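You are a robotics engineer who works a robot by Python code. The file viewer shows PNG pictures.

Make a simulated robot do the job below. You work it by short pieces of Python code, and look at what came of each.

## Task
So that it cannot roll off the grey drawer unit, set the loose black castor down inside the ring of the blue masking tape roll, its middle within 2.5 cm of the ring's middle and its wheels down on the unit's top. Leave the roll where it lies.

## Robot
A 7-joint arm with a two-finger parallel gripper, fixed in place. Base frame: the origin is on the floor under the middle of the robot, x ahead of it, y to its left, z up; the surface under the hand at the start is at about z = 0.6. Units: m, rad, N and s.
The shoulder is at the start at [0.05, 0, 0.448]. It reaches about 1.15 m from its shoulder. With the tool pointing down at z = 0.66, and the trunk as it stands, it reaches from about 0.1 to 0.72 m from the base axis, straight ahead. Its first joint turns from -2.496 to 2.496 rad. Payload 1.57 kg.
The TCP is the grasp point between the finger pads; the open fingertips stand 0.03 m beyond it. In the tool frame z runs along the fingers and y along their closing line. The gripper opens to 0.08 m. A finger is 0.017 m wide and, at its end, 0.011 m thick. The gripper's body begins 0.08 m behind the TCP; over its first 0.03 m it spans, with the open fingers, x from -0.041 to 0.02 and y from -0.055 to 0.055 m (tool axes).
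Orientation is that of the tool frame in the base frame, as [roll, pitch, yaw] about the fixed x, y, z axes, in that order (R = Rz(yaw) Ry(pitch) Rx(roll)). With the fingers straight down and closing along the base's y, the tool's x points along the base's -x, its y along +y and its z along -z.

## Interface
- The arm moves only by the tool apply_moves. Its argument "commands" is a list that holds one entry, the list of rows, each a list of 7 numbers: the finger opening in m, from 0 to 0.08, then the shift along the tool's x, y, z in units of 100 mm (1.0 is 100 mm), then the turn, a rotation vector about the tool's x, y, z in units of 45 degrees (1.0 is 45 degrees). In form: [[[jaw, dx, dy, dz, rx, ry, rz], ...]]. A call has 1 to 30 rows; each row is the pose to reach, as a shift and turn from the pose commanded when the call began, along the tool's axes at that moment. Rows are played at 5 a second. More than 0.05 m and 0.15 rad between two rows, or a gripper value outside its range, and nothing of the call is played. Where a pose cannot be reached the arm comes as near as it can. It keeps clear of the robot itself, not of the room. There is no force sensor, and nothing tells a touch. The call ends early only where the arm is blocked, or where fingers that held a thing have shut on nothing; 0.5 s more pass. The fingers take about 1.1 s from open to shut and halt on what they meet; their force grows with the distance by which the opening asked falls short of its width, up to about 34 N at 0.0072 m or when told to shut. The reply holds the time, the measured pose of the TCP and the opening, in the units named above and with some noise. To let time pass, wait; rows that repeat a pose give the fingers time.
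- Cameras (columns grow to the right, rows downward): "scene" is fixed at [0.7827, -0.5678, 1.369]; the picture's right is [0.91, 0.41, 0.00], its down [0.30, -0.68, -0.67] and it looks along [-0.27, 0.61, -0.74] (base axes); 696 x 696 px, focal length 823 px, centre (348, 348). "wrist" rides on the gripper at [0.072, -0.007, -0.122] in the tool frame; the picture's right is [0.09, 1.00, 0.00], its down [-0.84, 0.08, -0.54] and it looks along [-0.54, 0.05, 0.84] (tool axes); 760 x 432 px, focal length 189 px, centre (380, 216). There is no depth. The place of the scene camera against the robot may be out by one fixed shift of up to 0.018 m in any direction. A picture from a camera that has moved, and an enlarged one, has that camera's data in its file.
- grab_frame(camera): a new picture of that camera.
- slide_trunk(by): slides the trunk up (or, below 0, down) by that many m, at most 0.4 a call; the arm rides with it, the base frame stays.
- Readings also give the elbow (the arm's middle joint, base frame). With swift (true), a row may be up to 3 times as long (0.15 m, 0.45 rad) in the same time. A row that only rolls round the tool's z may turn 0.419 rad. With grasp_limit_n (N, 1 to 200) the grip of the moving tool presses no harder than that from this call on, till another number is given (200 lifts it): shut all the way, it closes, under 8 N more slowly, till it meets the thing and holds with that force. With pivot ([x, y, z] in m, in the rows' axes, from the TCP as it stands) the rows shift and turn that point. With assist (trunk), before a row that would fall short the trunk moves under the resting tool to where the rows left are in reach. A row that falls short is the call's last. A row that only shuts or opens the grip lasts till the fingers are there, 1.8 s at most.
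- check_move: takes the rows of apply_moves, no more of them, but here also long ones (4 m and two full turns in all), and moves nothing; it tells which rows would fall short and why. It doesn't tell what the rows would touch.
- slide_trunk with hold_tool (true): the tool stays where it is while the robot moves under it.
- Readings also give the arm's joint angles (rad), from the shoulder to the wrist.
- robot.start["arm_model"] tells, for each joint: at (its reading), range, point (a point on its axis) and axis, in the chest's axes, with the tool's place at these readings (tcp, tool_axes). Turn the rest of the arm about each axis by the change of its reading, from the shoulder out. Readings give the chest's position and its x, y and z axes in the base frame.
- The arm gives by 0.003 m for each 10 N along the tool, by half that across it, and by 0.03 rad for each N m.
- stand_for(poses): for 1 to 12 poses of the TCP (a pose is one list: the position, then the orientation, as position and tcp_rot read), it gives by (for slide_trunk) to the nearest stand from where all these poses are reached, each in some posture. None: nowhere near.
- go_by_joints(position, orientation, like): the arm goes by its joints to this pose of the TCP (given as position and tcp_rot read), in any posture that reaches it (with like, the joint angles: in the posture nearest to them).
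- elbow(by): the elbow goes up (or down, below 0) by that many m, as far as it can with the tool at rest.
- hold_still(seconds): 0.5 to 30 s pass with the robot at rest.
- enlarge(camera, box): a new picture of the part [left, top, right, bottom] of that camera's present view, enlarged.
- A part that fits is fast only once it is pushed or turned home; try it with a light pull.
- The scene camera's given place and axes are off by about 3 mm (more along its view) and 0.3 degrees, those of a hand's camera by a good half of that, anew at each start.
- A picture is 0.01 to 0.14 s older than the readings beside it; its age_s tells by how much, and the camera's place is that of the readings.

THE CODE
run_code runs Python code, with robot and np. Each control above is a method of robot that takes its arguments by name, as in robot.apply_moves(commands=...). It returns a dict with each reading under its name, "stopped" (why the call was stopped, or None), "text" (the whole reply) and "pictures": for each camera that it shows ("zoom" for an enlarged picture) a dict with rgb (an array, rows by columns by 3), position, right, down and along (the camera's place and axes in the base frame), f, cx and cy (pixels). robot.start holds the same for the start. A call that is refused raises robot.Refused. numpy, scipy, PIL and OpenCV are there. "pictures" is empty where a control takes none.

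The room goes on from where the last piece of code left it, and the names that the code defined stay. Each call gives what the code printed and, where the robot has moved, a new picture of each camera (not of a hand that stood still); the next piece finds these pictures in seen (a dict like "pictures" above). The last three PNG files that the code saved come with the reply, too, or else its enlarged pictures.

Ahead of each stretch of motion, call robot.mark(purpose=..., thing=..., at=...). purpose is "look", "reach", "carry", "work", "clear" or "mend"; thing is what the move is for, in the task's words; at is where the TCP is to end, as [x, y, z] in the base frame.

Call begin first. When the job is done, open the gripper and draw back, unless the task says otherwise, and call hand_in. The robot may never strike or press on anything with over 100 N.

Request:
begin()

```text
The code runs in /workdir/runs/start0.
time: 0.0
position: [0.3932, 0.1394, 0.8297]
tcp_rot: [-3.14, 0.001, -3.141]
gripper_width: 0.0798
joint angles: [-0.339, 0.014, -0.021, 0.279, 0.045, 0.661, 0.358]
elbow: [0.1666, 0.0526, 1.0668]
trunk travel left (down, up): [-0.168, 0.042]
chest position: [0.0002, 0.0017, 0.5331]
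chest axes: [[1.0, 0.0, -0.0005], [0.0, 1.0, -0.0015], [0.0005, 0.0015, 1.0]]
at 0 s; pictures: scene, wrist
```

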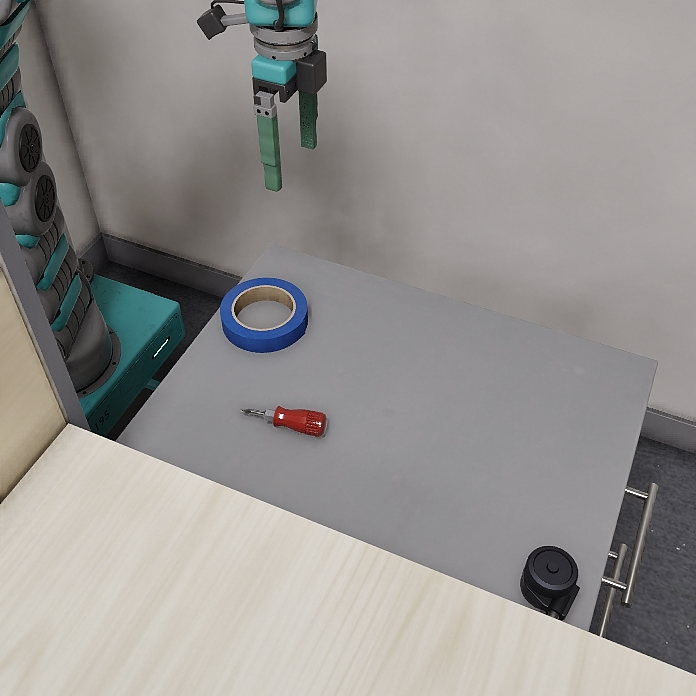

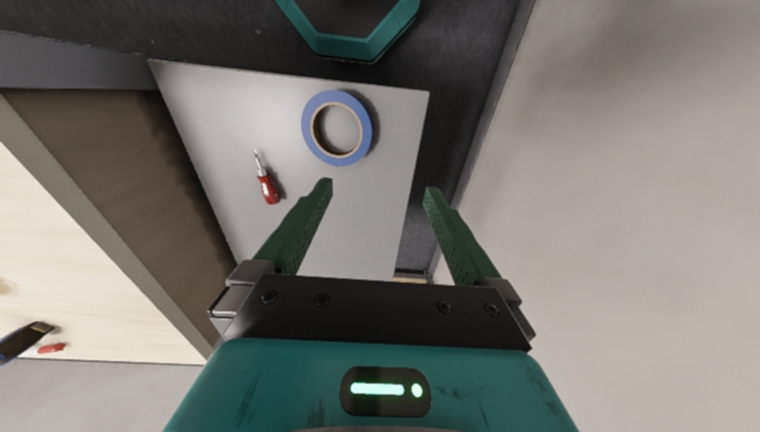

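```python
print(robot.start.keys())
print(robot.start['text'])
for k,v in robot.start.items():
    if k not in ('pictures','text'): print(k, v)
for k,p in robot.start['pictures'].items():
    print(k, {a:b for a,b in p.items() if a!='rgb'})
from PIL import Image
z1=robot.enlarge(camera='scene', box=[490,520,610,640])
Image.fromarray(z1['pictures']['zoom']['rgb']).save('z1.png')
z2=robot.enlarge(camera='scene', box=[204,255,324,375])
Image.fromarray(z2['pictures']['zoom']['rgb']).save('z2.png')
print({a:b for a,b in z1['pictures']['zoom'].items() if a!='rgb'})
```

```text
dict_keys(['stopped', 'text', 'time', 'position', 'tcp_rot', 'gripper_width', 'joint angles', 'elbow', 'trunk travel left (down, up)', 'chest position', 'chest axes', 'pictures', 'arm_model'])
time: 0.0
position: [0.3932, 0.1394, 0.8297]
tcp_rot: [-3.14, 0.001, -3.141]
gripper_width: 0.0798
joint angles: [-0.339, 0.014, -0.021, 0.279, 0.045, 0.661, 0.358]
elbow: [0.1666, 0.0526, 1.0668]
trunk travel left (down, up): [-0.168, 0.042]
chest position: [0.0002, 0.0017, 0.5331]
chest axes: [[1.0, 0.0, -0.0005], [0.0, 1.0, -0.0015], [0.0005, 0.0015, 1.0]]
stopped None
time 0.0
position [0.3932, 0.1394, 0.8297]
tcp_rot [-3.14, 0.001, -3.141]
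gripper_width 0.0798
joint angles [-0.339, 0.014, -0.021, 0.279, 0.045, 0.661, 0.358]
elbow [0.1666, 0.0526, 1.0668]
trunk travel left (down, up) [-0.168, 0.042]
chest position [0.0002, 0.0017, 0.5331]
chest axes [[1.0, 0.0, -0.0005], [0.0, 1.0, -0.0015], [0.0005, 0.0015, 1.0]]
arm_model {'at': [-0.33824, 0.01379, -0.02059, 0.27925, 0.04538, 0.66078, 0.35832], 'range': [[-2.46091, 2.46091], [-0.41888, 0.64577], [-0.62832, 0.62832], [-0.29671, 0.64577], [-2.86234, 2.86234], [-0.68068, 0.68068], [-3.00197, 3.00197]], 'point': [[0.0498, -0.0007, -0.0847], [0.0524, 0.0, 0.1442], [0.0575, 0.0031, 0.288], [0.1687, 0.0529, 0.5335], [0.2305, 0.0759, 0.5623], [0.3914, 0.1363, 0.5133], [0.3914, 0.1364, 0.4533]], 'axis': [[0.0005, 0.0015, -1.0], [-0.9954, 2.8301, 0.0036], [1.8851, 0.6631, -0.0805], [-1.3324, 3.7682, -0.1597], [0.8581, 0.3204, 0.4013], [-1.0515, 2.8097, 0.005], [0.0006, 0.002, -1.0]], 'slides': [False, False, False, False, False, False, False], 'tcp': [0.3915, 0.1367, 0.2983], 'tool_axes': [[-1.0, 0.0002, -0.0006], [0.0002, 1.0, 0.002], [0.0006, 0.002, -1.0]]}
scene {'position': array([ 0.7827, -0.5678,  1.369 ]), 'right': array([0.9133, 0.4074, 0.    ]), 'down': array([ 0.3023, -0.6777, -0.6703]), 'along': array([-0.273 ,  0.6121, -0.7421]), 'f': 823.4, 'cx': 348.0, 'cy': 348.0, 'age_s': 0.037}
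wrist {'position': array([0.3201, 0.1326, 0.9516]), 'right': array([-9.380e-02,  9.956e-01, -7.000e-04]), 'down': array([0.8364, 0.0791, 0.5424]), 'along': array([ 0.5401,  0.0502, -0.8401]), 'f': 189.3, 'cx': 380.0, 'cy': 216.0, 'age_s': 0.05}
{'position': array([ 0.7827, -0.5678,  1.369 ]), 'right': array([0.9133, 0.4074, 0.    ]), 'down': array([ 0.3023, -0.6777, -0.6703]), 'along': array([-0.273 ,  0.6121, -0.7421]), 'f': 4775.7, 'cx': -823.6, 'cy': -997.6, 'age_s': 0.037}
at 0 s; pictures: z1.png, z2.png
```

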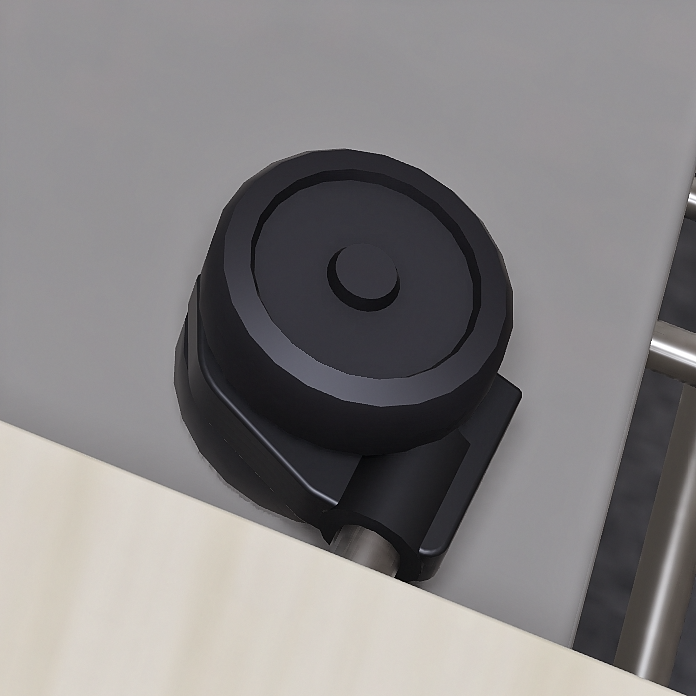

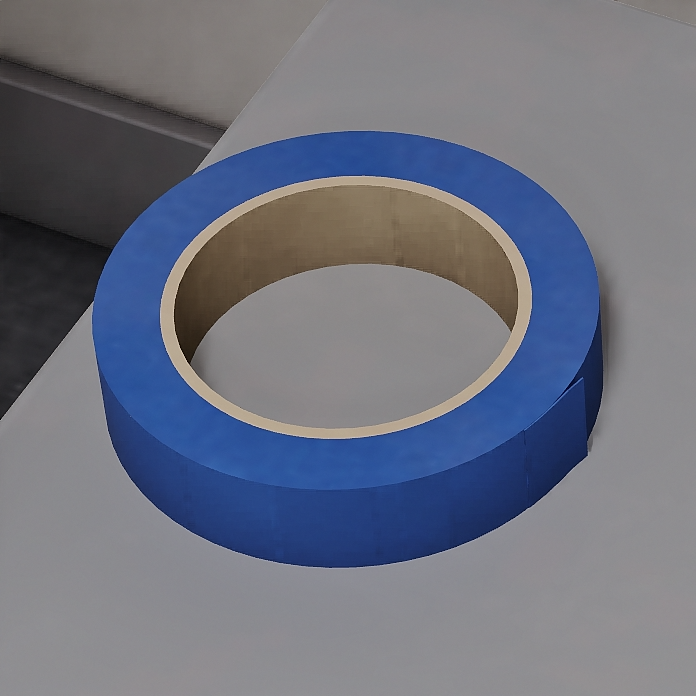

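```python
import cv2
from scipy.spatial.transform import Rotation as Rot
S=robot.start['pictures']['scene']; W=robot.start['pictures']['wrist']
def ray(p,u,v):
    d=np.array(p['along'])+np.array(p['right'])*(u-p['cx'])/p['f']+np.array(p['down'])*(v-p['cy'])/p['f']
    return np.array(p['position']), d/np.linalg.norm(d)
def onz(p,u,v,z):
    o,d=ray(p,u,v); return o+d*(z-o[2])/d[2]
def proj(p,X):
    X=np.atleast_2d(X)-p['position']
    z=X@p['along']
    return np.stack([p['cx']+p['f']*(X@p['right'])/z,p['cy']+p['f']*(X@p['down'])/z],-1)
def tri(*obs):
    A=np.zeros((3,3));b=np.zeros(3)
    for p,u,v in obs:
        o,d=ray(p,u,v);M=np.eye(3)-np.outer(d,d);A+=M;b+=M@o
    X=np.linalg.solve(A,b)
    return X,[np.linalg.norm(np.cross(X-ray(*ob)[0],ray(*ob)[1])) for ob in obs]
np.set_printoptions(precision=4,suppress=True)
Z1=z1['pictures']['zoom'];Z2=z2['pictures']['zoom']
w1=robot.enlarge(camera='wrist', box=[280,70,460,190])['pictures']['zoom']
Image.fromarray(w1['rgb']).save('w1.png')
w2=robot.enlarge(camera='wrist', box=[0,30,340,400])['pictures']['zoom']
Image.fromarray(w2['rgb']).save('w2.png')
s3=robot.enlarge(camera='scene', box=[170,0,370,200])['pictures']['zoom']
Image.fromarray(s3['rgb']).save('s3.png')
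print(w1['rgb'].shape,w2['rgb'].shape)
print(tri((S,272,245),(W,429,91)))
print(tri((S,241,411),(W,254,150)))
print(tri((S,264,308),(W,337,127)))
for uv in [(272,245),(657,361),(589,630),(118,440)]: print(onz(S,*uv,0.6))
```

```text
(432, 760, 3) (432, 760, 3)
(array([0.3116, 0.2121, 0.5882]), [np.float64(0.003201007453830419), np.float64(0.003201007453830317)])
(array([ 0.4264, -0.0811,  0.6062]), [np.float64(0.002230263474675118), np.float64(0.002230263474675131)])
(array([0.3752, 0.0697, 0.6165]), [np.float64(0.004340468685177002), np.float64(0.004340468685177116)])
[0.3211 0.2024 0.6   ]
[0.8588 0.2028 0.6   ]
[ 0.8601 -0.1727  0.6   ]
[ 0.3174 -0.17    0.6   ]
at 0 s; pictures: w1.png, w2.png, s3.png
```

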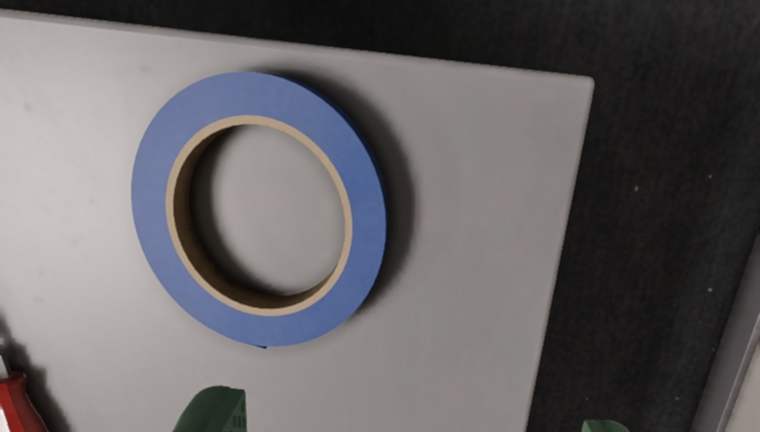

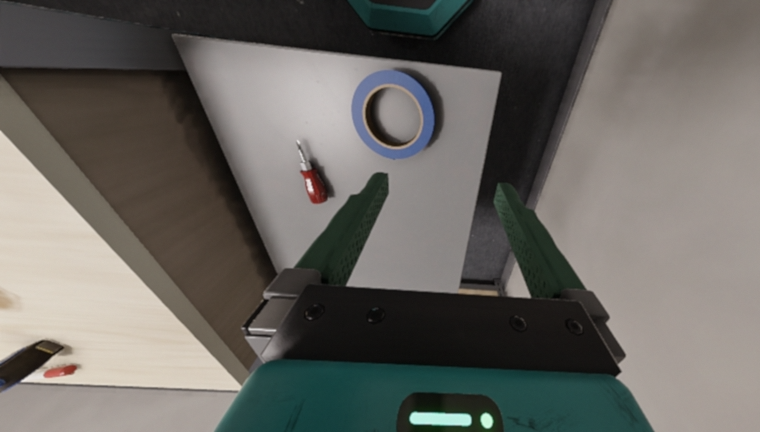

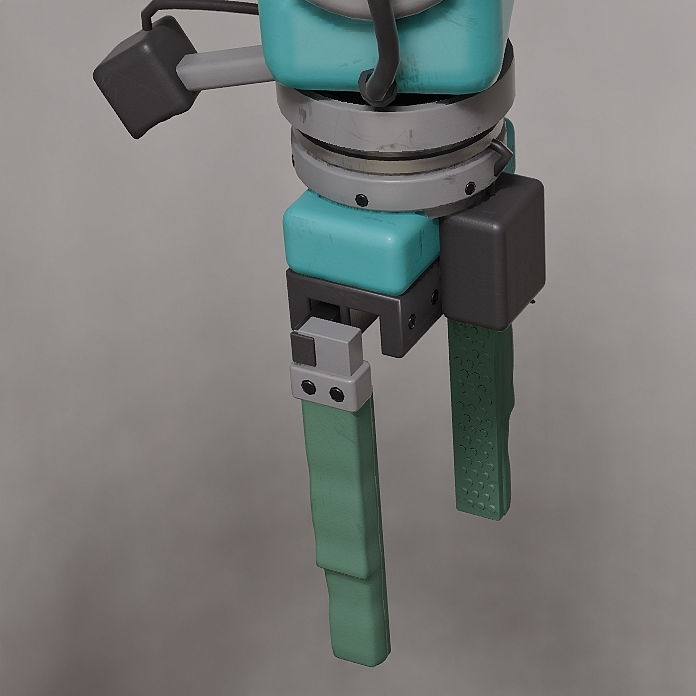

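```python
P0=np.array(robot.start['position']);R0=Rot.from_euler('xyz',robot.start['tcp_rot']).as_matrix()
pts=[([0,0.04,0.03],(478,515)),([0,-0.051,0.03],(354.5,662))]
for t,uv in pts:
    X=P0+R0@t
    o,d=ray(s3,*uv)
    e=(X-o)-d*((X-o)@d)
    print(X,proj(s3,X),uv,e, e@S['right'], e@S['down'])
from scipy.optimize import least_squares
def ring_edge(p):
    im=p['rgb'].astype(float)
    m=((im[...,2]-im[...,0])>25).astype(np.uint8)
    m=cv2.morphologyEx(m,cv2.MORPH_OPEN,np.ones((3,3)))
    cs,h=cv2.findContours(m,cv2.RETR_CCOMP,cv2.CHAIN_APPROX_NONE)
    cs=sorted(cs,key=lambda c:-cv2.contourArea(c))
    return cs[0][:,0].astype(float)+.5,cs[1][:,0].astype(float)+.5
def circ(p,pts,z):
    X=np.array([onz(p,u,v,z) for u,v in pts])[:,:2]
    r=least_squares(lambda q:np.linalg.norm(X-q[:2],axis=1)-q[2],[*X.mean(0),.04])
    return r.x,np.std(r.fun)
for z in [0.60,0.61,0.615,0.62,0.625,0.63]:
    print(z,circ(Z2,ring_edge(Z2)[1],z),circ(w1,ring_edge(w1)[1],z))
# desk edge
for z in [0.7,0.75,0.8,0.85,0.9]:
    print(z,onz(S,70,424,z),onz(S,696,676,z),'|',onz(W,0,143,z),onz(W,207,360,z))
print([onz(W,*uv,0.595) for uv in [(148,59),(429,91),(237,262),(395,272)]])
```

```text
[0.3932 0.1794 0.7996] [[470.2454 506.5702]] (478, 515) [-0.003   0.0003  0.0025] -0.002658430953283423 -0.002767996791567327
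[0.3933 0.0884 0.7998] [[347.2663 653.9915]] (354.5, 662) [-0.0027  0.0003  0.0022] -0.0023035073682372113 -0.0025293745799378113
0.6 (array([0.3691, 0.0871, 0.0422]), np.float64(7.944340140871282e-05)) (array([0.382 , 0.0632, 0.0446]), np.float64(0.00013047025520877375))
0.61 (array([0.3744, 0.0786, 0.0417]), np.float64(7.841032726815663e-05)) (array([0.3803, 0.0652, 0.0433]), np.float64(0.0001267594970970342))
0.615 (array([0.3771, 0.0743, 0.0414]), np.float64(7.789379019787875e-05)) (array([0.3794, 0.0662, 0.0427]), np.float64(0.00012490411804116425))
0.62 (array([0.3798, 0.07  , 0.0411]), np.float64(7.737725312759964e-05)) (array([0.3785, 0.0672, 0.0421]), np.float64(0.0001230487389852943))
0.625 (array([0.3825, 0.0658, 0.0409]), np.float64(7.68607160573252e-05)) (array([0.3776, 0.0682, 0.0414]), np.float64(0.00012119335992942436))
0.63 (array([0.3852, 0.0615, 0.0406]), np.float64(7.634417898704635e-05)) (array([0.3767, 0.0692, 0.0408]), np.float64(0.00011933798087355492))
0.7 [ 0.3222 -0.225   0.7   ] [ 0.9374 -0.2268  0.7   ] | [ 0.4175 -0.3425  0.7   ] [ 1.064  -0.3386  0.7   ]
0.75 [ 0.3566 -0.2506  0.75  ] [ 0.9259 -0.2523  0.75  ] | [ 0.3982 -0.2481  0.75  ] [ 0.9162 -0.245   0.75  ]
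0.8 [ 0.391  -0.2762  0.8   ] [ 0.9143 -0.2778  0.8   ] | [ 0.3788 -0.1537  0.8   ] [ 0.7683 -0.1513  0.8   ]
0.85 [ 0.4254 -0.3018  0.85  ] [ 0.9027 -0.3033  0.85  ] | [ 0.3595 -0.0593  0.85  ] [ 0.6205 -0.0577  0.85  ]
0.9 [ 0.4598 -0.3275  0.9   ] [ 0.8912 -0.3288  0.9   ] | [0.3401 0.0352 0.9   ] [0.4727 0.036  0.9   ]
[array([ 0.3094, -0.2092,  0.595 ]), array([0.3092, 0.2087, 0.595 ]), array([ 0.7303, -0.2114,  0.595 ]), array([0.7294, 0.2126, 0.595 ])]
at 0 s; pictures: none, as the robot has not moved
```

```python
off=np.array([-0.003,0.0003,0.0024])
def fix(p):
    q=dict(p);q['position']=np.array(p['position'])+off;return q
Sf,Z1f,Z2f=fix(S),fix(Z1),fix(Z2)
def bright(rgb,g=0.5): return (255*(rgb/255.)**g).astype(np.uint8)
acc=[robot.enlarge(camera='scene', box=[505,535,595,625])['pictures']['zoom'] for i in range(4)]
Z3=dict(acc[0]);Z3['rgb']=np.mean([a['rgb'] for a in acc],0).astype(np.uint8);Z3f=fix(Z3)
im=np.clip(Z3['rgb'].astype(float)*2.8-20,0,255).astype(np.uint8)
Image.fromarray(im).resize((1392,1392),Image.BICUBIC).save('z3.png')
# ring's inner bottom edge, top edge
top=[(174,312),(200,248),(260,203),(355,185),(450,208),(505,255),(518,298),(490,372),(420,417),(340,428),(250,412),(192,363)]
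bot=[(192,361),(230,311),(290,275),(360,264),(430,273),(480,298),(512,330)]
print(circ(Z2f,top,0.624))
for z in [0.595,0.6,0.605]: print(z,circ(Z2f,bot,z))
rec=[(251,250),(270,202),(320,174),(375,172),(430,194),(470,240),(481,290),(465,340),(425,372),(370,378),(315,360),(270,315)]
for z in [0.64,0.645,0.65,0.655,0.66]: print(z,circ(Z1f,rec,z))
```

```text
(array([0.3778, 0.0689, 0.038 ]), np.float64(0.0005596421342643065))
0.595 (array([0.3757, 0.0724, 0.0381]), np.float64(0.00022789876677040762))
0.6 (array([0.3784, 0.0683, 0.0379]), np.float64(0.00022643110340892896))
0.605 (array([0.381 , 0.0641, 0.0376]), np.float64(0.00022496344004741616))
0.64 (array([ 0.8075, -0.1435,  0.019 ]), np.float64(0.00020867690601918918))
0.645 (array([ 0.8073, -0.1464,  0.0188]), np.float64(0.00020725034800704692))
0.65 (array([ 0.8071, -0.1493,  0.0187]), np.float64(0.00020582378999486453))
0.655 (array([ 0.8069, -0.1522,  0.0186]), np.float64(0.00020439723198270376))
0.66 (array([ 0.8067, -0.1551,  0.0185]), np.float64(0.00020297067397053378))
at 0 s; pictures: z3.png
```

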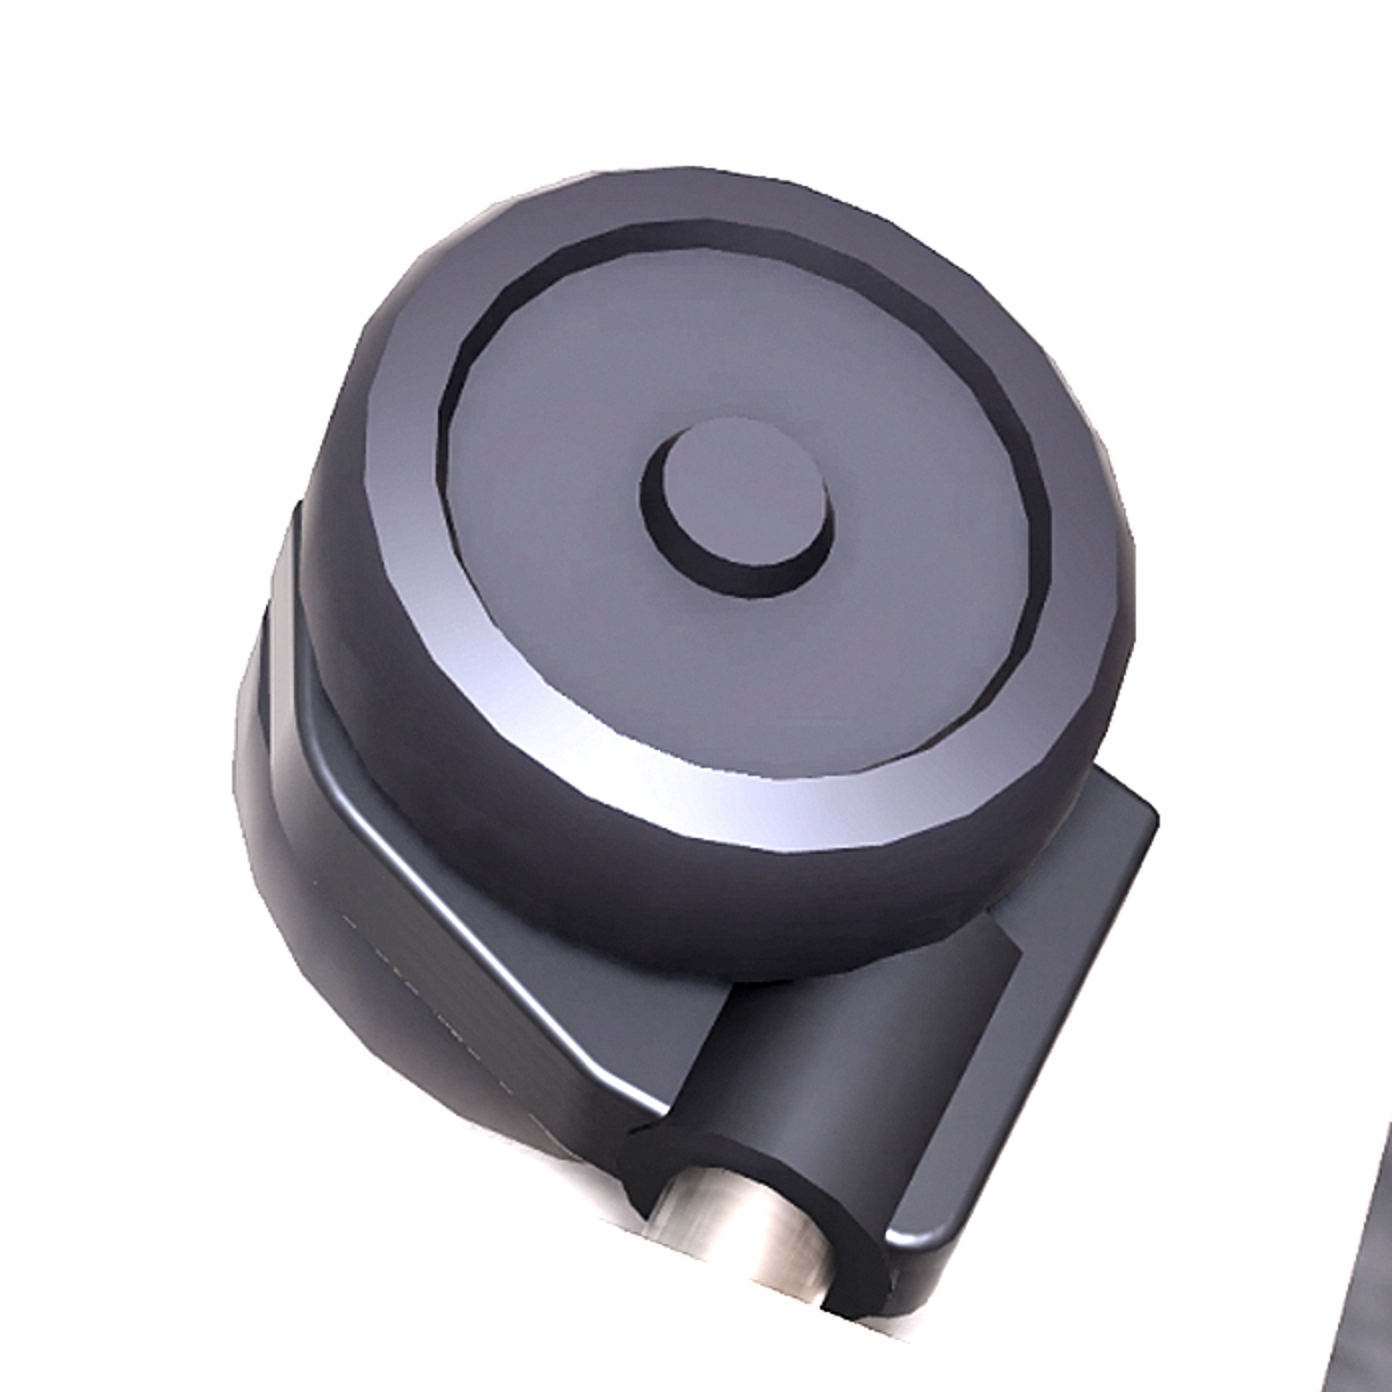

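```python
def big(p,k=2):
    q=dict(p);q['f']=p['f']*k;q['cx']=p['cx']*k;q['cy']=p['cy']*k;q['rgb']=cv2.resize(p['rgb'],None,fx=k,fy=k,interpolation=cv2.INTER_CUBIC);return q
B=big(Z3f)
def draw(im,p,X,c=(255,0,0),closed=True):
    cv2.polylines(im,[np.round(proj(p,X)*16).astype(np.int32)],closed,c,1,cv2.LINE_AA,4)
th=np.linspace(0,2*np.pi,90)
def cz(c,r,z): return np.stack([c[0]+r*np.cos(th),c[1]+r*np.sin(th),z+0*th],1)
im=np.ascontiguousarray(bright(B['rgb'],0.55))
H=0.645
c=circ(Z1f,rec,H)[0]
draw(im,B,cz(c,0.0188,H));draw(im,B,cz(c,0.0232,H-0.001),(0,255,0));draw(im,B,cz(c,0.025,H-0.005),(0,255,255));draw(im,B,cz(c,0.025,H-0.014),(255,255,0))
draw(im,B,cz(c,0.025,0.605),(0,255,255));draw(im,B,cz(c,0.0232,0.601),(0,255,0))
Image.fromarray(im).save('o.png')
for name,uv,z in [('plate a',(300,505),0.627),('b',(300,740),0.627),('b2',(335,800),0.627),('c',(600,1075),0.627),('c2',(668,1110),0.627),('d',(945,1245),0.627),('e',(1157,815),0.627),('e2',(1095,768),0.627),('barrel L',(620,1150),0.6225),('barrel R',(888,1280),0.6225),('stem L',(662,1190),0.6225),('stemR',(833,1265),0.6225),('barrel bottom',(1020,955),0.627)]:
    X=onz(B,*uv,z);print(name,X,X[:2]-c[:2])
```

```text
plate a [ 0.7824 -0.1483  0.627 ] [-0.0249 -0.0019]
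b [ 0.7868 -0.1638  0.627 ] [-0.0205 -0.0174]
b2 [ 0.7899 -0.1668  0.627 ] [-0.0174 -0.0204]
c [ 0.8097 -0.1778  0.627 ] [ 0.0024 -0.0313]
c2 [ 0.8141 -0.1783  0.627 ] [ 0.0068 -0.0318]
d [ 0.8317 -0.1799  0.627 ] [ 0.0245 -0.0334]
e [ 0.837  -0.1469  0.627 ] [ 0.0297 -0.0005]
e2 [ 0.8327 -0.1454  0.627 ] [0.0254 0.001 ]
barrel L [ 0.8123 -0.1797  0.6225] [ 0.005  -0.0332]
barrel R [ 0.8294 -0.1811  0.6225] [ 0.0221 -0.0347]
stem L [ 0.8153 -0.1811  0.6225] [ 0.008  -0.0347]
stemR [ 0.8261 -0.1816  0.6225] [ 0.0188 -0.0351]
barrel bottom [ 0.8314 -0.1595  0.627 ] [ 0.0241 -0.0131]
at 0 s; pictures: o.png
```

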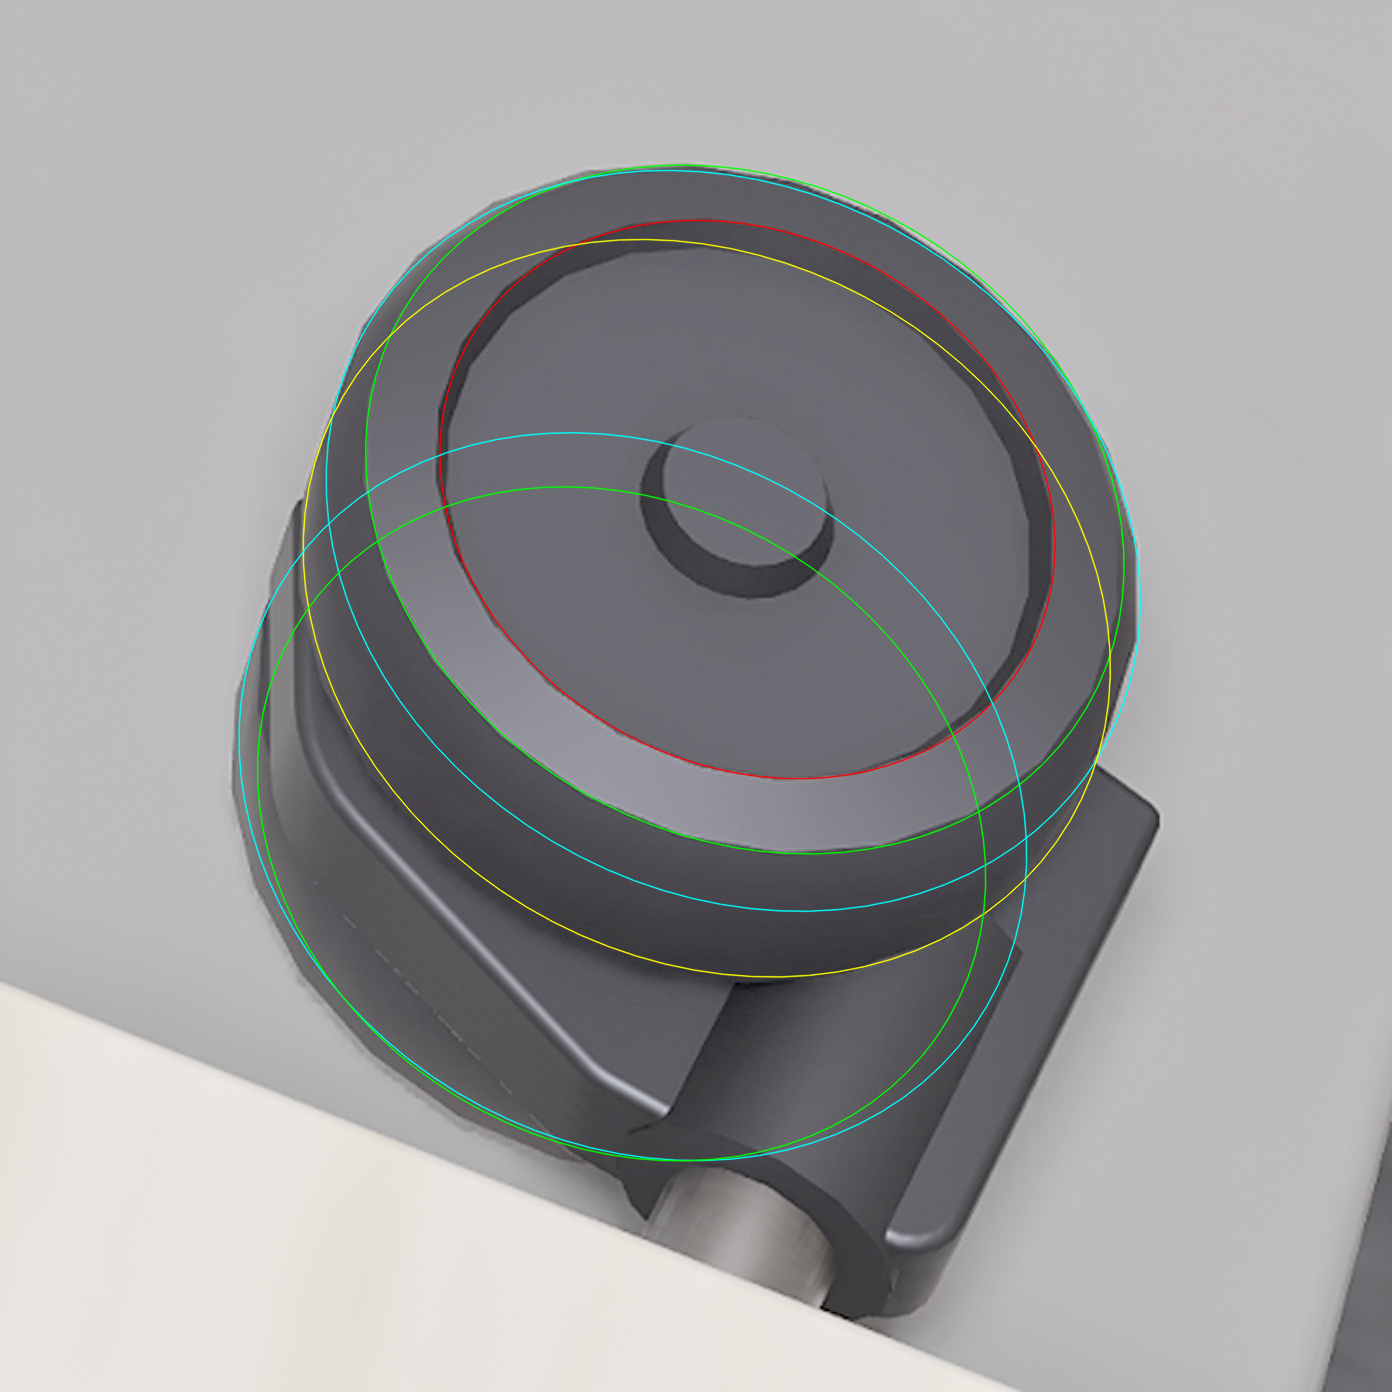

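```python
print('wall floor line wrist',[onz(W,*uv,0) for uv in [(520,5),(450,205)]])
print('wall floor line scene',[onz(Sf,*uv,0) for uv in [(108,260),(220,297),(645,438),(695,455)]])
print('desk under edge', [onz(W,*uv,0.725) for uv in [(0,93),(212,348)]])
print('screwdriver',onz(Sf,241,411,0.605),onz(Sf,327,425,0.615))
M=robot.start['arm_model']
q0=np.array(M['at']);rng=np.array(M['range']);pt=np.array(M['point']);ax=np.array(M['axis'])
chest0=np.array(robot.start['chest position']);Rc=np.array(robot.start['chest axes']).T
def fk(q,tr=0):
    R=np.eye(3);t=np.zeros(3);P=[]
    for i in range(7):
        P.append(R@pt[i]+t)
        Ri=Rot.from_rotvec(ax[i]*(q[i]-q0[i])).as_matrix()
        t=t+R@(pt[i]-Ri@pt[i]);R=R@Ri
    P.append(R@np.array(M['tcp'])+t)
    P=np.array(P)@Rc.T+chest0+[0,0,tr]
    return P[-1],Rc@R@np.array(M['tool_axes']).T,P
def ik(p,R,qs,tr=0,w=0.003):
    def f(q):
        a,b,_=fk(q,tr)
        return np.r_[a-p,0.3*Rot.from_matrix(b@R.T).as_rotvec(),w*(q-qs)*np.linalg.norm(ax,axis=1)]
    r=least_squares(f,np.clip(qs,rng[:,0]+1e-4,rng[:,1]-1e-4),bounds=(rng[:,0],rng[:,1]))
    return r.x,np.linalg.norm(r.fun[:6])
print(fk(q0))
C0=np.array([0.8072,-0.147,0.6235]);a0=np.radians(-9.2)
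u0=np.array([np.cos(a0),np.sin(a0),0]);s0=np.array([np.sin(a0),-np.cos(a0),0]);ez=np.array([0,0,1.])
Rk0=np.stack([u0,s0,np.cross(u0,s0)],1)
def grasp(alpha,eps,e=0.008,sg=0.043,ug=0.019):
    al,ep=np.radians([alpha,eps])
    d=np.sin(al)*u0-np.cos(al)*ez
    z=np.cos(ep)*d-np.sin(ep)*s0
    x=-np.cos(ep)*s0-np.sin(ep)*d
    R=np.stack([x,np.cross(z,x),z],1)
    return C0+ug*u0+sg*s0-(0.03-e)*z,R
RC=np.array([0.378,0.068,0.625])
def place(pg,Rg,theta,psi,shift=0):
    t,ps=np.radians([theta,psi])
    f=np.array([np.cos(ps),np.sin(ps),0])
    u=np.cos(t)*f-np.sin(t)*ez;s=np.sin(t)*f+np.cos(t)*ez
    Rk=np.stack([u,s,np.cross(u,s)],1)
    D=Rk@Rk0.T
    return RC+shift*f+D@(pg-C0),D@Rg
def pose(p,R): return [*map(float,p),*map(float,Rot.from_matrix(R).as_euler('xyz'))]
for al in [25,30,35,40,45]:
    pg,Rg=grasp(al,4)
    print(al,pg,robot.stand_for(poses=[pose(pg,Rg)])['text'],ik(pg,Rg,q0))
pg,Rg=grasp(40,4)
for psi in range(-180,180,20):
    p,R=place(pg,Rg,25,psi)
    print(psi,p,R[:,2],'wrist',p-0.215*R[:,2],'cam',p+R@[0.072,-0.007,-0.122],robot.stand_for(poses=[pose(p,R)])['text'])
```

```text
wall floor line wrist [array([0.0162, 0.5924, 0.    ]), array([ 0.8187,  0.5842, -0.    ])]
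wall floor line scene [array([-0.3893,  0.5898,  0.    ]), array([-0.0693,  0.5889,  0.    ]), array([0.9302, 0.5846, 0.    ]), array([1.0297, 0.5831, 0.    ])]
desk under edge [array([ 0.3553, -0.2478,  0.725 ]), array([ 0.9128, -0.2497,  0.725 ])]
screwdriver [ 0.4237 -0.0774  0.605 ] [ 0.5278 -0.0615  0.615 ]
(array([0.3918, 0.1388, 0.831 ]), array([[-1.    ,  0.0002,  0.0001],
       [ 0.0002,  1.    ,  0.0005],
       [-0.0001,  0.0005, -1.    ]]), array([[0.05  , 0.0009, 0.4484],
       [0.0527, 0.0019, 0.6773],
       [0.0578, 0.0052, 0.8211],
       [0.1692, 0.0554, 1.0664],
       [0.231 , 0.0784, 1.0952],
       [0.3919, 0.1388, 1.046 ],
       [0.3918, 0.1388, 0.986 ],
       [0.3918, 0.1388, 0.831 ]]))
25 [ 0.8097 -0.1925  0.6434] by: 0.0 (array([ 0.281 ,  0.3579,  0.0154, -0.0541,  0.1184,  0.5876,  1.464 ]), np.float64(0.05145853597422113))
30 [ 0.808  -0.1922  0.6425] by: 0.0 (array([ 0.2838,  0.3601,  0.0173, -0.0537,  0.1306,  0.5668,  1.4539]), np.float64(0.03547156462900764))
35 [ 0.8064 -0.192   0.6415] by: 0.0 (array([ 0.2861,  0.3626,  0.0198, -0.0529,  0.1444,  0.5446,  1.4416]), np.float64(0.019798359274718465))
40 [ 0.8049 -0.1917  0.6403] by: 0.0 (array([ 0.2808,  0.3638,  0.0276, -0.0482,  0.1574,  0.5183,  1.4217]), np.float64(0.004566245493103256))
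45 [ 0.8035 -0.1915  0.639 ] by: 0.0 (array([0.1322, 0.3254, 0.1311, 0.0336, 0.1024, 0.4215, 1.3012]), np.float64(0.00017946692322537482))
-180 [0.3547 0.0512 0.6633] [-0.5517  0.7642 -0.3342] wrist [ 0.4734 -0.1131  0.7351] cam [ 0.4602 -0.0414  0.6426] by: 0.0
-160 [0.3619 0.0442 0.6633] [-0.7798  0.5294 -0.3342] wrist [ 0.5295 -0.0696  0.7351] cam [ 0.4926 -0.0067  0.6426] by: None
-140 [0.371  0.0402 0.6633] [-0.9138  0.2308 -0.3342] wrist [ 0.5675 -0.0094  0.7351] cam [0.5113 0.037  0.6426] by: None
-120 [0.3809 0.0395 0.6633] [-0.9376 -0.0957 -0.3342] wrist [0.5825 0.06   0.7351] cam [0.5138 0.0845 0.6426] by: None
-100 [0.3905 0.0422 0.6633] [-0.8484 -0.4106 -0.3342] wrist [0.5729 0.1305 0.7351] cam [0.5    0.1299 0.6426] by: None
-80 [0.3986 0.048  0.6633] [-0.6568 -0.676  -0.3342] wrist [0.5398 0.1934 0.7351] cam [0.4715 0.1679 0.6426] by: None
-60 [0.4042 0.0563 0.6633] [-0.386  -0.8598 -0.3342] wrist [0.4872 0.2411 0.7351] cam [0.4316 0.1939 0.6426] by: None
-40 [0.4066 0.0659 0.6633] [-0.0686 -0.94   -0.3342] wrist [0.4214 0.268  0.7351] cam [0.3854 0.2046 0.6426] by: 0.0
-20 [0.4056 0.0758 0.6633] [ 0.257  -0.9068 -0.3342] wrist [0.3503 0.2708 0.7351] cam [0.3382 0.1989 0.6426] by: 0.0
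0 [0.4013 0.0848 0.6633] [ 0.5517 -0.7642 -0.3342] wrist [0.2826 0.2491 0.7351] cam [0.2958 0.1774 0.6426] by: -0.1
20 [0.3941 0.0918 0.6633] [ 0.7798 -0.5294 -0.3342] wrist [0.2265 0.2056 0.7351] cam [0.2634 0.1427 0.6426] by: -0.1
40 [0.385  0.0958 0.6633] [ 0.9138 -0.2308 -0.3342] wrist [0.1885 0.1454 0.7351] cam [0.2447 0.099  0.6426] by: None
60 [0.3751 0.0965 0.6633] [ 0.9376  0.0957 -0.3342] wrist [0.1735 0.076  0.7351] cam [0.2422 0.0515 0.6426] by: None
80 [0.3655 0.0938 0.6633] [ 0.8484  0.4106 -0.3342] wrist [0.1831 0.0055 0.7351] cam [0.256  0.0061 0.6426] by: None
100 [0.3574 0.088  0.6633] [ 0.6568  0.676  -0.3342] wrist [ 0.2162 -0.0574  0.7351] cam [ 0.2845 -0.0319  0.6426] by: None
120 [0.3518 0.0797 0.6633] [ 0.386   0.8598 -0.3342] wrist [ 0.2688 -0.1051  0.7351] cam [ 0.3244 -0.0579  0.6426] by: -0.1
140 [0.3494 0.0701 0.6633] [ 0.0686  0.94   -0.3342] wrist [ 0.3346 -0.132   0.7351] cam [ 0.3706 -0.0686  0.6426] by: 0.0
160 [0.3504 0.0602 0.6633] [-0.257   0.9068 -0.3342] wrist [ 0.4057 -0.1348  0.7351] cam [ 0.4178 -0.0629  0.6426] by: 0.0
at 0 s; pictures: scene, wrist
```

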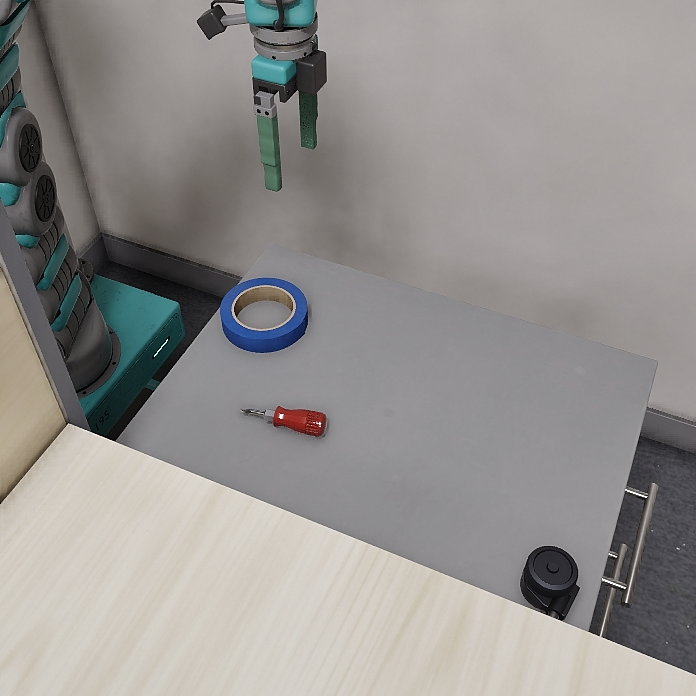

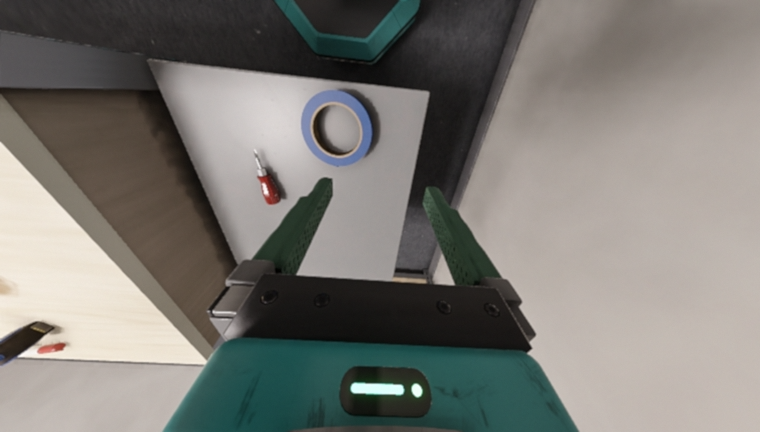

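```python
from scipy.spatial.transform import Slerp
cmd=[P0.copy(),R0.copy()]
def rows_for(path,base=None):
    p0,Rb=base or cmd
    return [[float(j),*map(float,Rb.T@(p-p0)*10),*map(float,Rot.from_matrix(Rb.T@R).as_rotvec()/(np.pi/4))] for j,p,R in path]
def ease(t): return t*t*(3-2*t)
def slerp(Ra,Rb,t): return Ra@Rot.from_rotvec(t*Rot.from_matrix(Ra.T@Rb).as_rotvec()).as_matrix()
def bez(P,t):
    P=[np.array(p,float) for p in P]
    while len(P)>1: P=[(1-t)*a+t*b for a,b in zip(P[:-1],P[1:])]
    return P[0]
def steps(path,base=None):
    pp=[(0,*(base or cmd))]+path
    return max(np.linalg.norm(a[1]-b[1]) for a,b in zip(pp[:-1],pp[1:])),max(Rot.from_matrix(a[2].T@b[2]).magnitude() for a,b in zip(pp[:-1],pp[1:]))
def play(path,**kw):
    r=robot.apply_moves(commands=[rows_for(path)],**kw)
    cmd[0],cmd[1]=path[-1][1].copy(),path[-1][2].copy()
    print(r['text'])
    Rm=Rot.from_euler('xyz',r['tcp_rot']).as_matrix()
    print('err',np.array(r['position'])-cmd[0],Rot.from_matrix(Rm@cmd[1].T).as_rotvec())
    return r
pg,Rg=grasp(38,3)
pre=pg-0.06*Rg[:,2]+[0,0.006,0]
N=20
path1=[]
for i in range(1,N+1):
    t=ease(i/N)
    path1.append((0.08+(0.026-0.08)*min(1,i/12),bez([P0,P0+[0.12,-0.1,-0.01],pre-0.09*Rg[:,2]+[0,0.03,0],pre],t),slerp(R0,Rg,t)))
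print(steps(path1))
print(robot.check_move(commands=[rows_for(path1+[(0.026,pg,Rg)])])['text'])
for psi in [-40,-30,-20,-10,0]:
    p,R=place(pg,Rg,24,psi)
    pa=[path1[5],path1[10],path1[-1],(0.026,pg,Rg),(0.01,pg+[-0.03,0.03,0.05],Rg),(0.01,p+[0,0,0.06],R),(0.01,p,R),(0.03,p-0.05*R[:,2],R)]
    print(psi,robot.check_move(commands=[rows_for(pa)])['text'])
```

```text
(np.float64(0.045060304020514516), 0.1350834623461325)
every row is in reach
-40 every row is in reach
-30 every row is in reach
-20 every row is in reach
-10 every row is in reach
0 every row is in reach
at 0 s; pictures: scene, wrist
```

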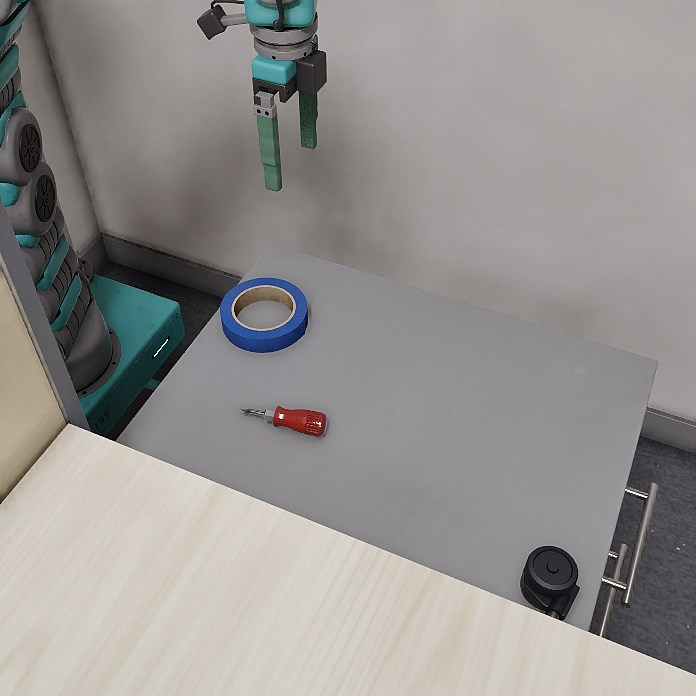

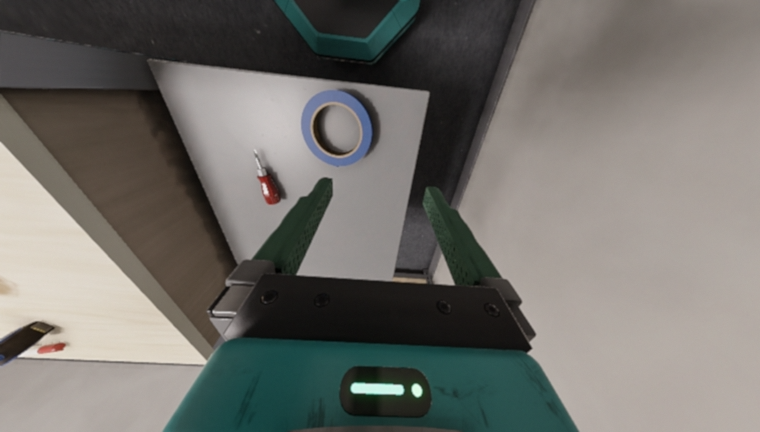

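```python
pre=pg-0.065*Rg[:,2]+[0,0.014,0]
path1=[]
for i in range(1,N+1):
    t=ease(i/N)
    path1.append((0.08+(0.024-0.08)*min(1,i/12),bez([P0,P0+[0.12,-0.1,-0.01],pre-0.09*Rg[:,2]+[0,0.03,0],pre],t),slerp(R0,Rg,t)))
body=np.array([[x,y,z] for x in (-0.041,0.02) for y in (-0.055,0.055) for z in (-0.08,-0.13)])
m=min(min((p+body@R.T)[:,1].min(),(p-0.155*R[:,2])[1]-0.06) for j,p,R in path1)
print(steps(path1),m)
assert m>-0.235
robot.mark(purpose='reach',thing='black castor',at=pre.tolist())
r=play(path1)
```

```text
(np.float64(0.04411899508749196), 0.1350834623461325) -0.2271989152811126
time: 4.9
position: [0.7642, -0.1774, 0.6921]
tcp_rot: [2.485, -0.043, 1.442]
gripper_width: 0.0239
joint angles: [0.194, 0.188, 0.075, 0.272, 0.03, 0.279, 1.386]
elbow: [0.3803, -0.107, 0.9445]
joints allow a turn about the tool's z of: [1.745, -4.363]
trunk travel left (down, up): [-0.168, 0.042]
chest position: [0.0002, -0.0006, 0.5329]
chest axes: [[1.0, 0.0, -0.0021], [0.0, 1.0, -0.0001], [0.0021, 0.0001, 1.0]]
err [-0.0014 -0.003   0.0001] [ 0.0027  0.007  -0.0002]
at 5 s; pictures: scene, wrist
```

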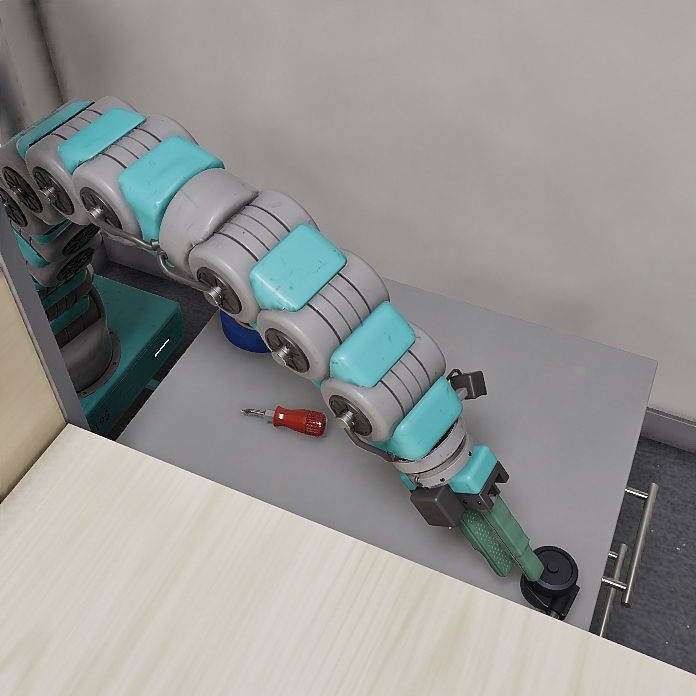

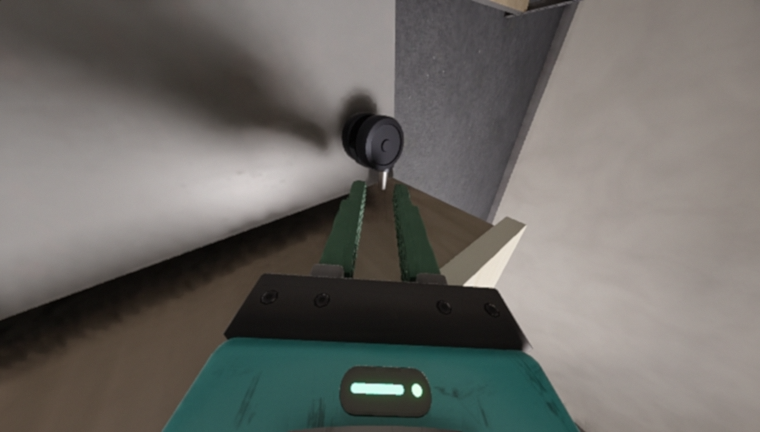

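```python
def zoom(cam,box,n=3):
    rs=[robot.enlarge(camera=cam,box=box) for i in range(n)]
    a=[x['pictures']['zoom'] for x in rs]
    q=dict(a[0]);q['rgb']=np.mean([x['rgb'] for x in a],0).astype(np.uint8)
    for k in ('position','right','down','along'): q[k]=np.mean([x[k] for x in a],0)
    return fix(q) if cam=='scene' else q
wa=big(zoom('wrist',[290,105,466,205]))
def cmodel(im,p,C,Rk,hw=0.0232,L=0.054):
    T=lambda X:C+np.array(X)@Rk.T
    for w,rr,col in [(-hw,0.0188,(255,0,0)),(-hw+0.005,0.025,(0,255,255)),(hw-0.005,0.025,(0,255,255)),(hw,0.0188,(255,0,0))]:
        draw(im,p,T(np.stack([rr*np.cos(th),rr*np.sin(th),w+0*th],1)),col)
    for s,rr in [(0.0315,0.0088),(0.0315,0.0055),(L,0.0055)]:
        draw(im,p,T(np.stack([0.019+rr*np.cos(th),s+0*th,rr*np.sin(th)],1)),(255,255,0))
    for w in (-0.005,0.005):
        draw(im,p,T([[a/1000,b/1000,w] for a,b in [(-24.3,5.9),(-17.5,20.5),(-14,23),(7.4,30.5),(29.5,29.5),(29.5,-4.3),(24,-5)]]),(0,255,0),False)
im=np.ascontiguousarray(bright(wa['rgb'],0.6));Image.fromarray(im).save('a.png')
cmodel(im,wa,C0,Rk0);Image.fromarray(im).save('b.png')
sa=big(zoom('scene',[390,420,610,640]))
im=np.ascontiguousarray(bright(sa['rgb'],0.8))
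def fingers(im,p,P,R,g):
    for sg in (-1,1):
        for z in (0.03,0.01):
            draw(im,p,P+np.array([[-.0085,sg*g/2,z],[.0085,sg*g/2,z],[.0085,sg*(g/2+.011),z],[-.0085,sg*(g/2+.011),z]])@R.T,(255,0,255))
Pm=np.array(r['position']);Rm=Rot.from_euler('xyz',r['tcp_rot']).as_matrix()
fingers(im,sa,Pm,Rm,0.024);cmodel(im,sa,C0,Rk0);Image.fromarray(im).save('c.png')
print(wa['position'],Rm.T@(wa['position']-Pm))
for i in range(3): print(robot.grab_frame(camera='wrist')['text'])
```

```text
[ 0.6935 -0.0985  0.7883] [ 0.0732 -0.0067 -0.1228]
taken
taken
taken
at 5 s; pictures: a.png, b.png, c.png
```

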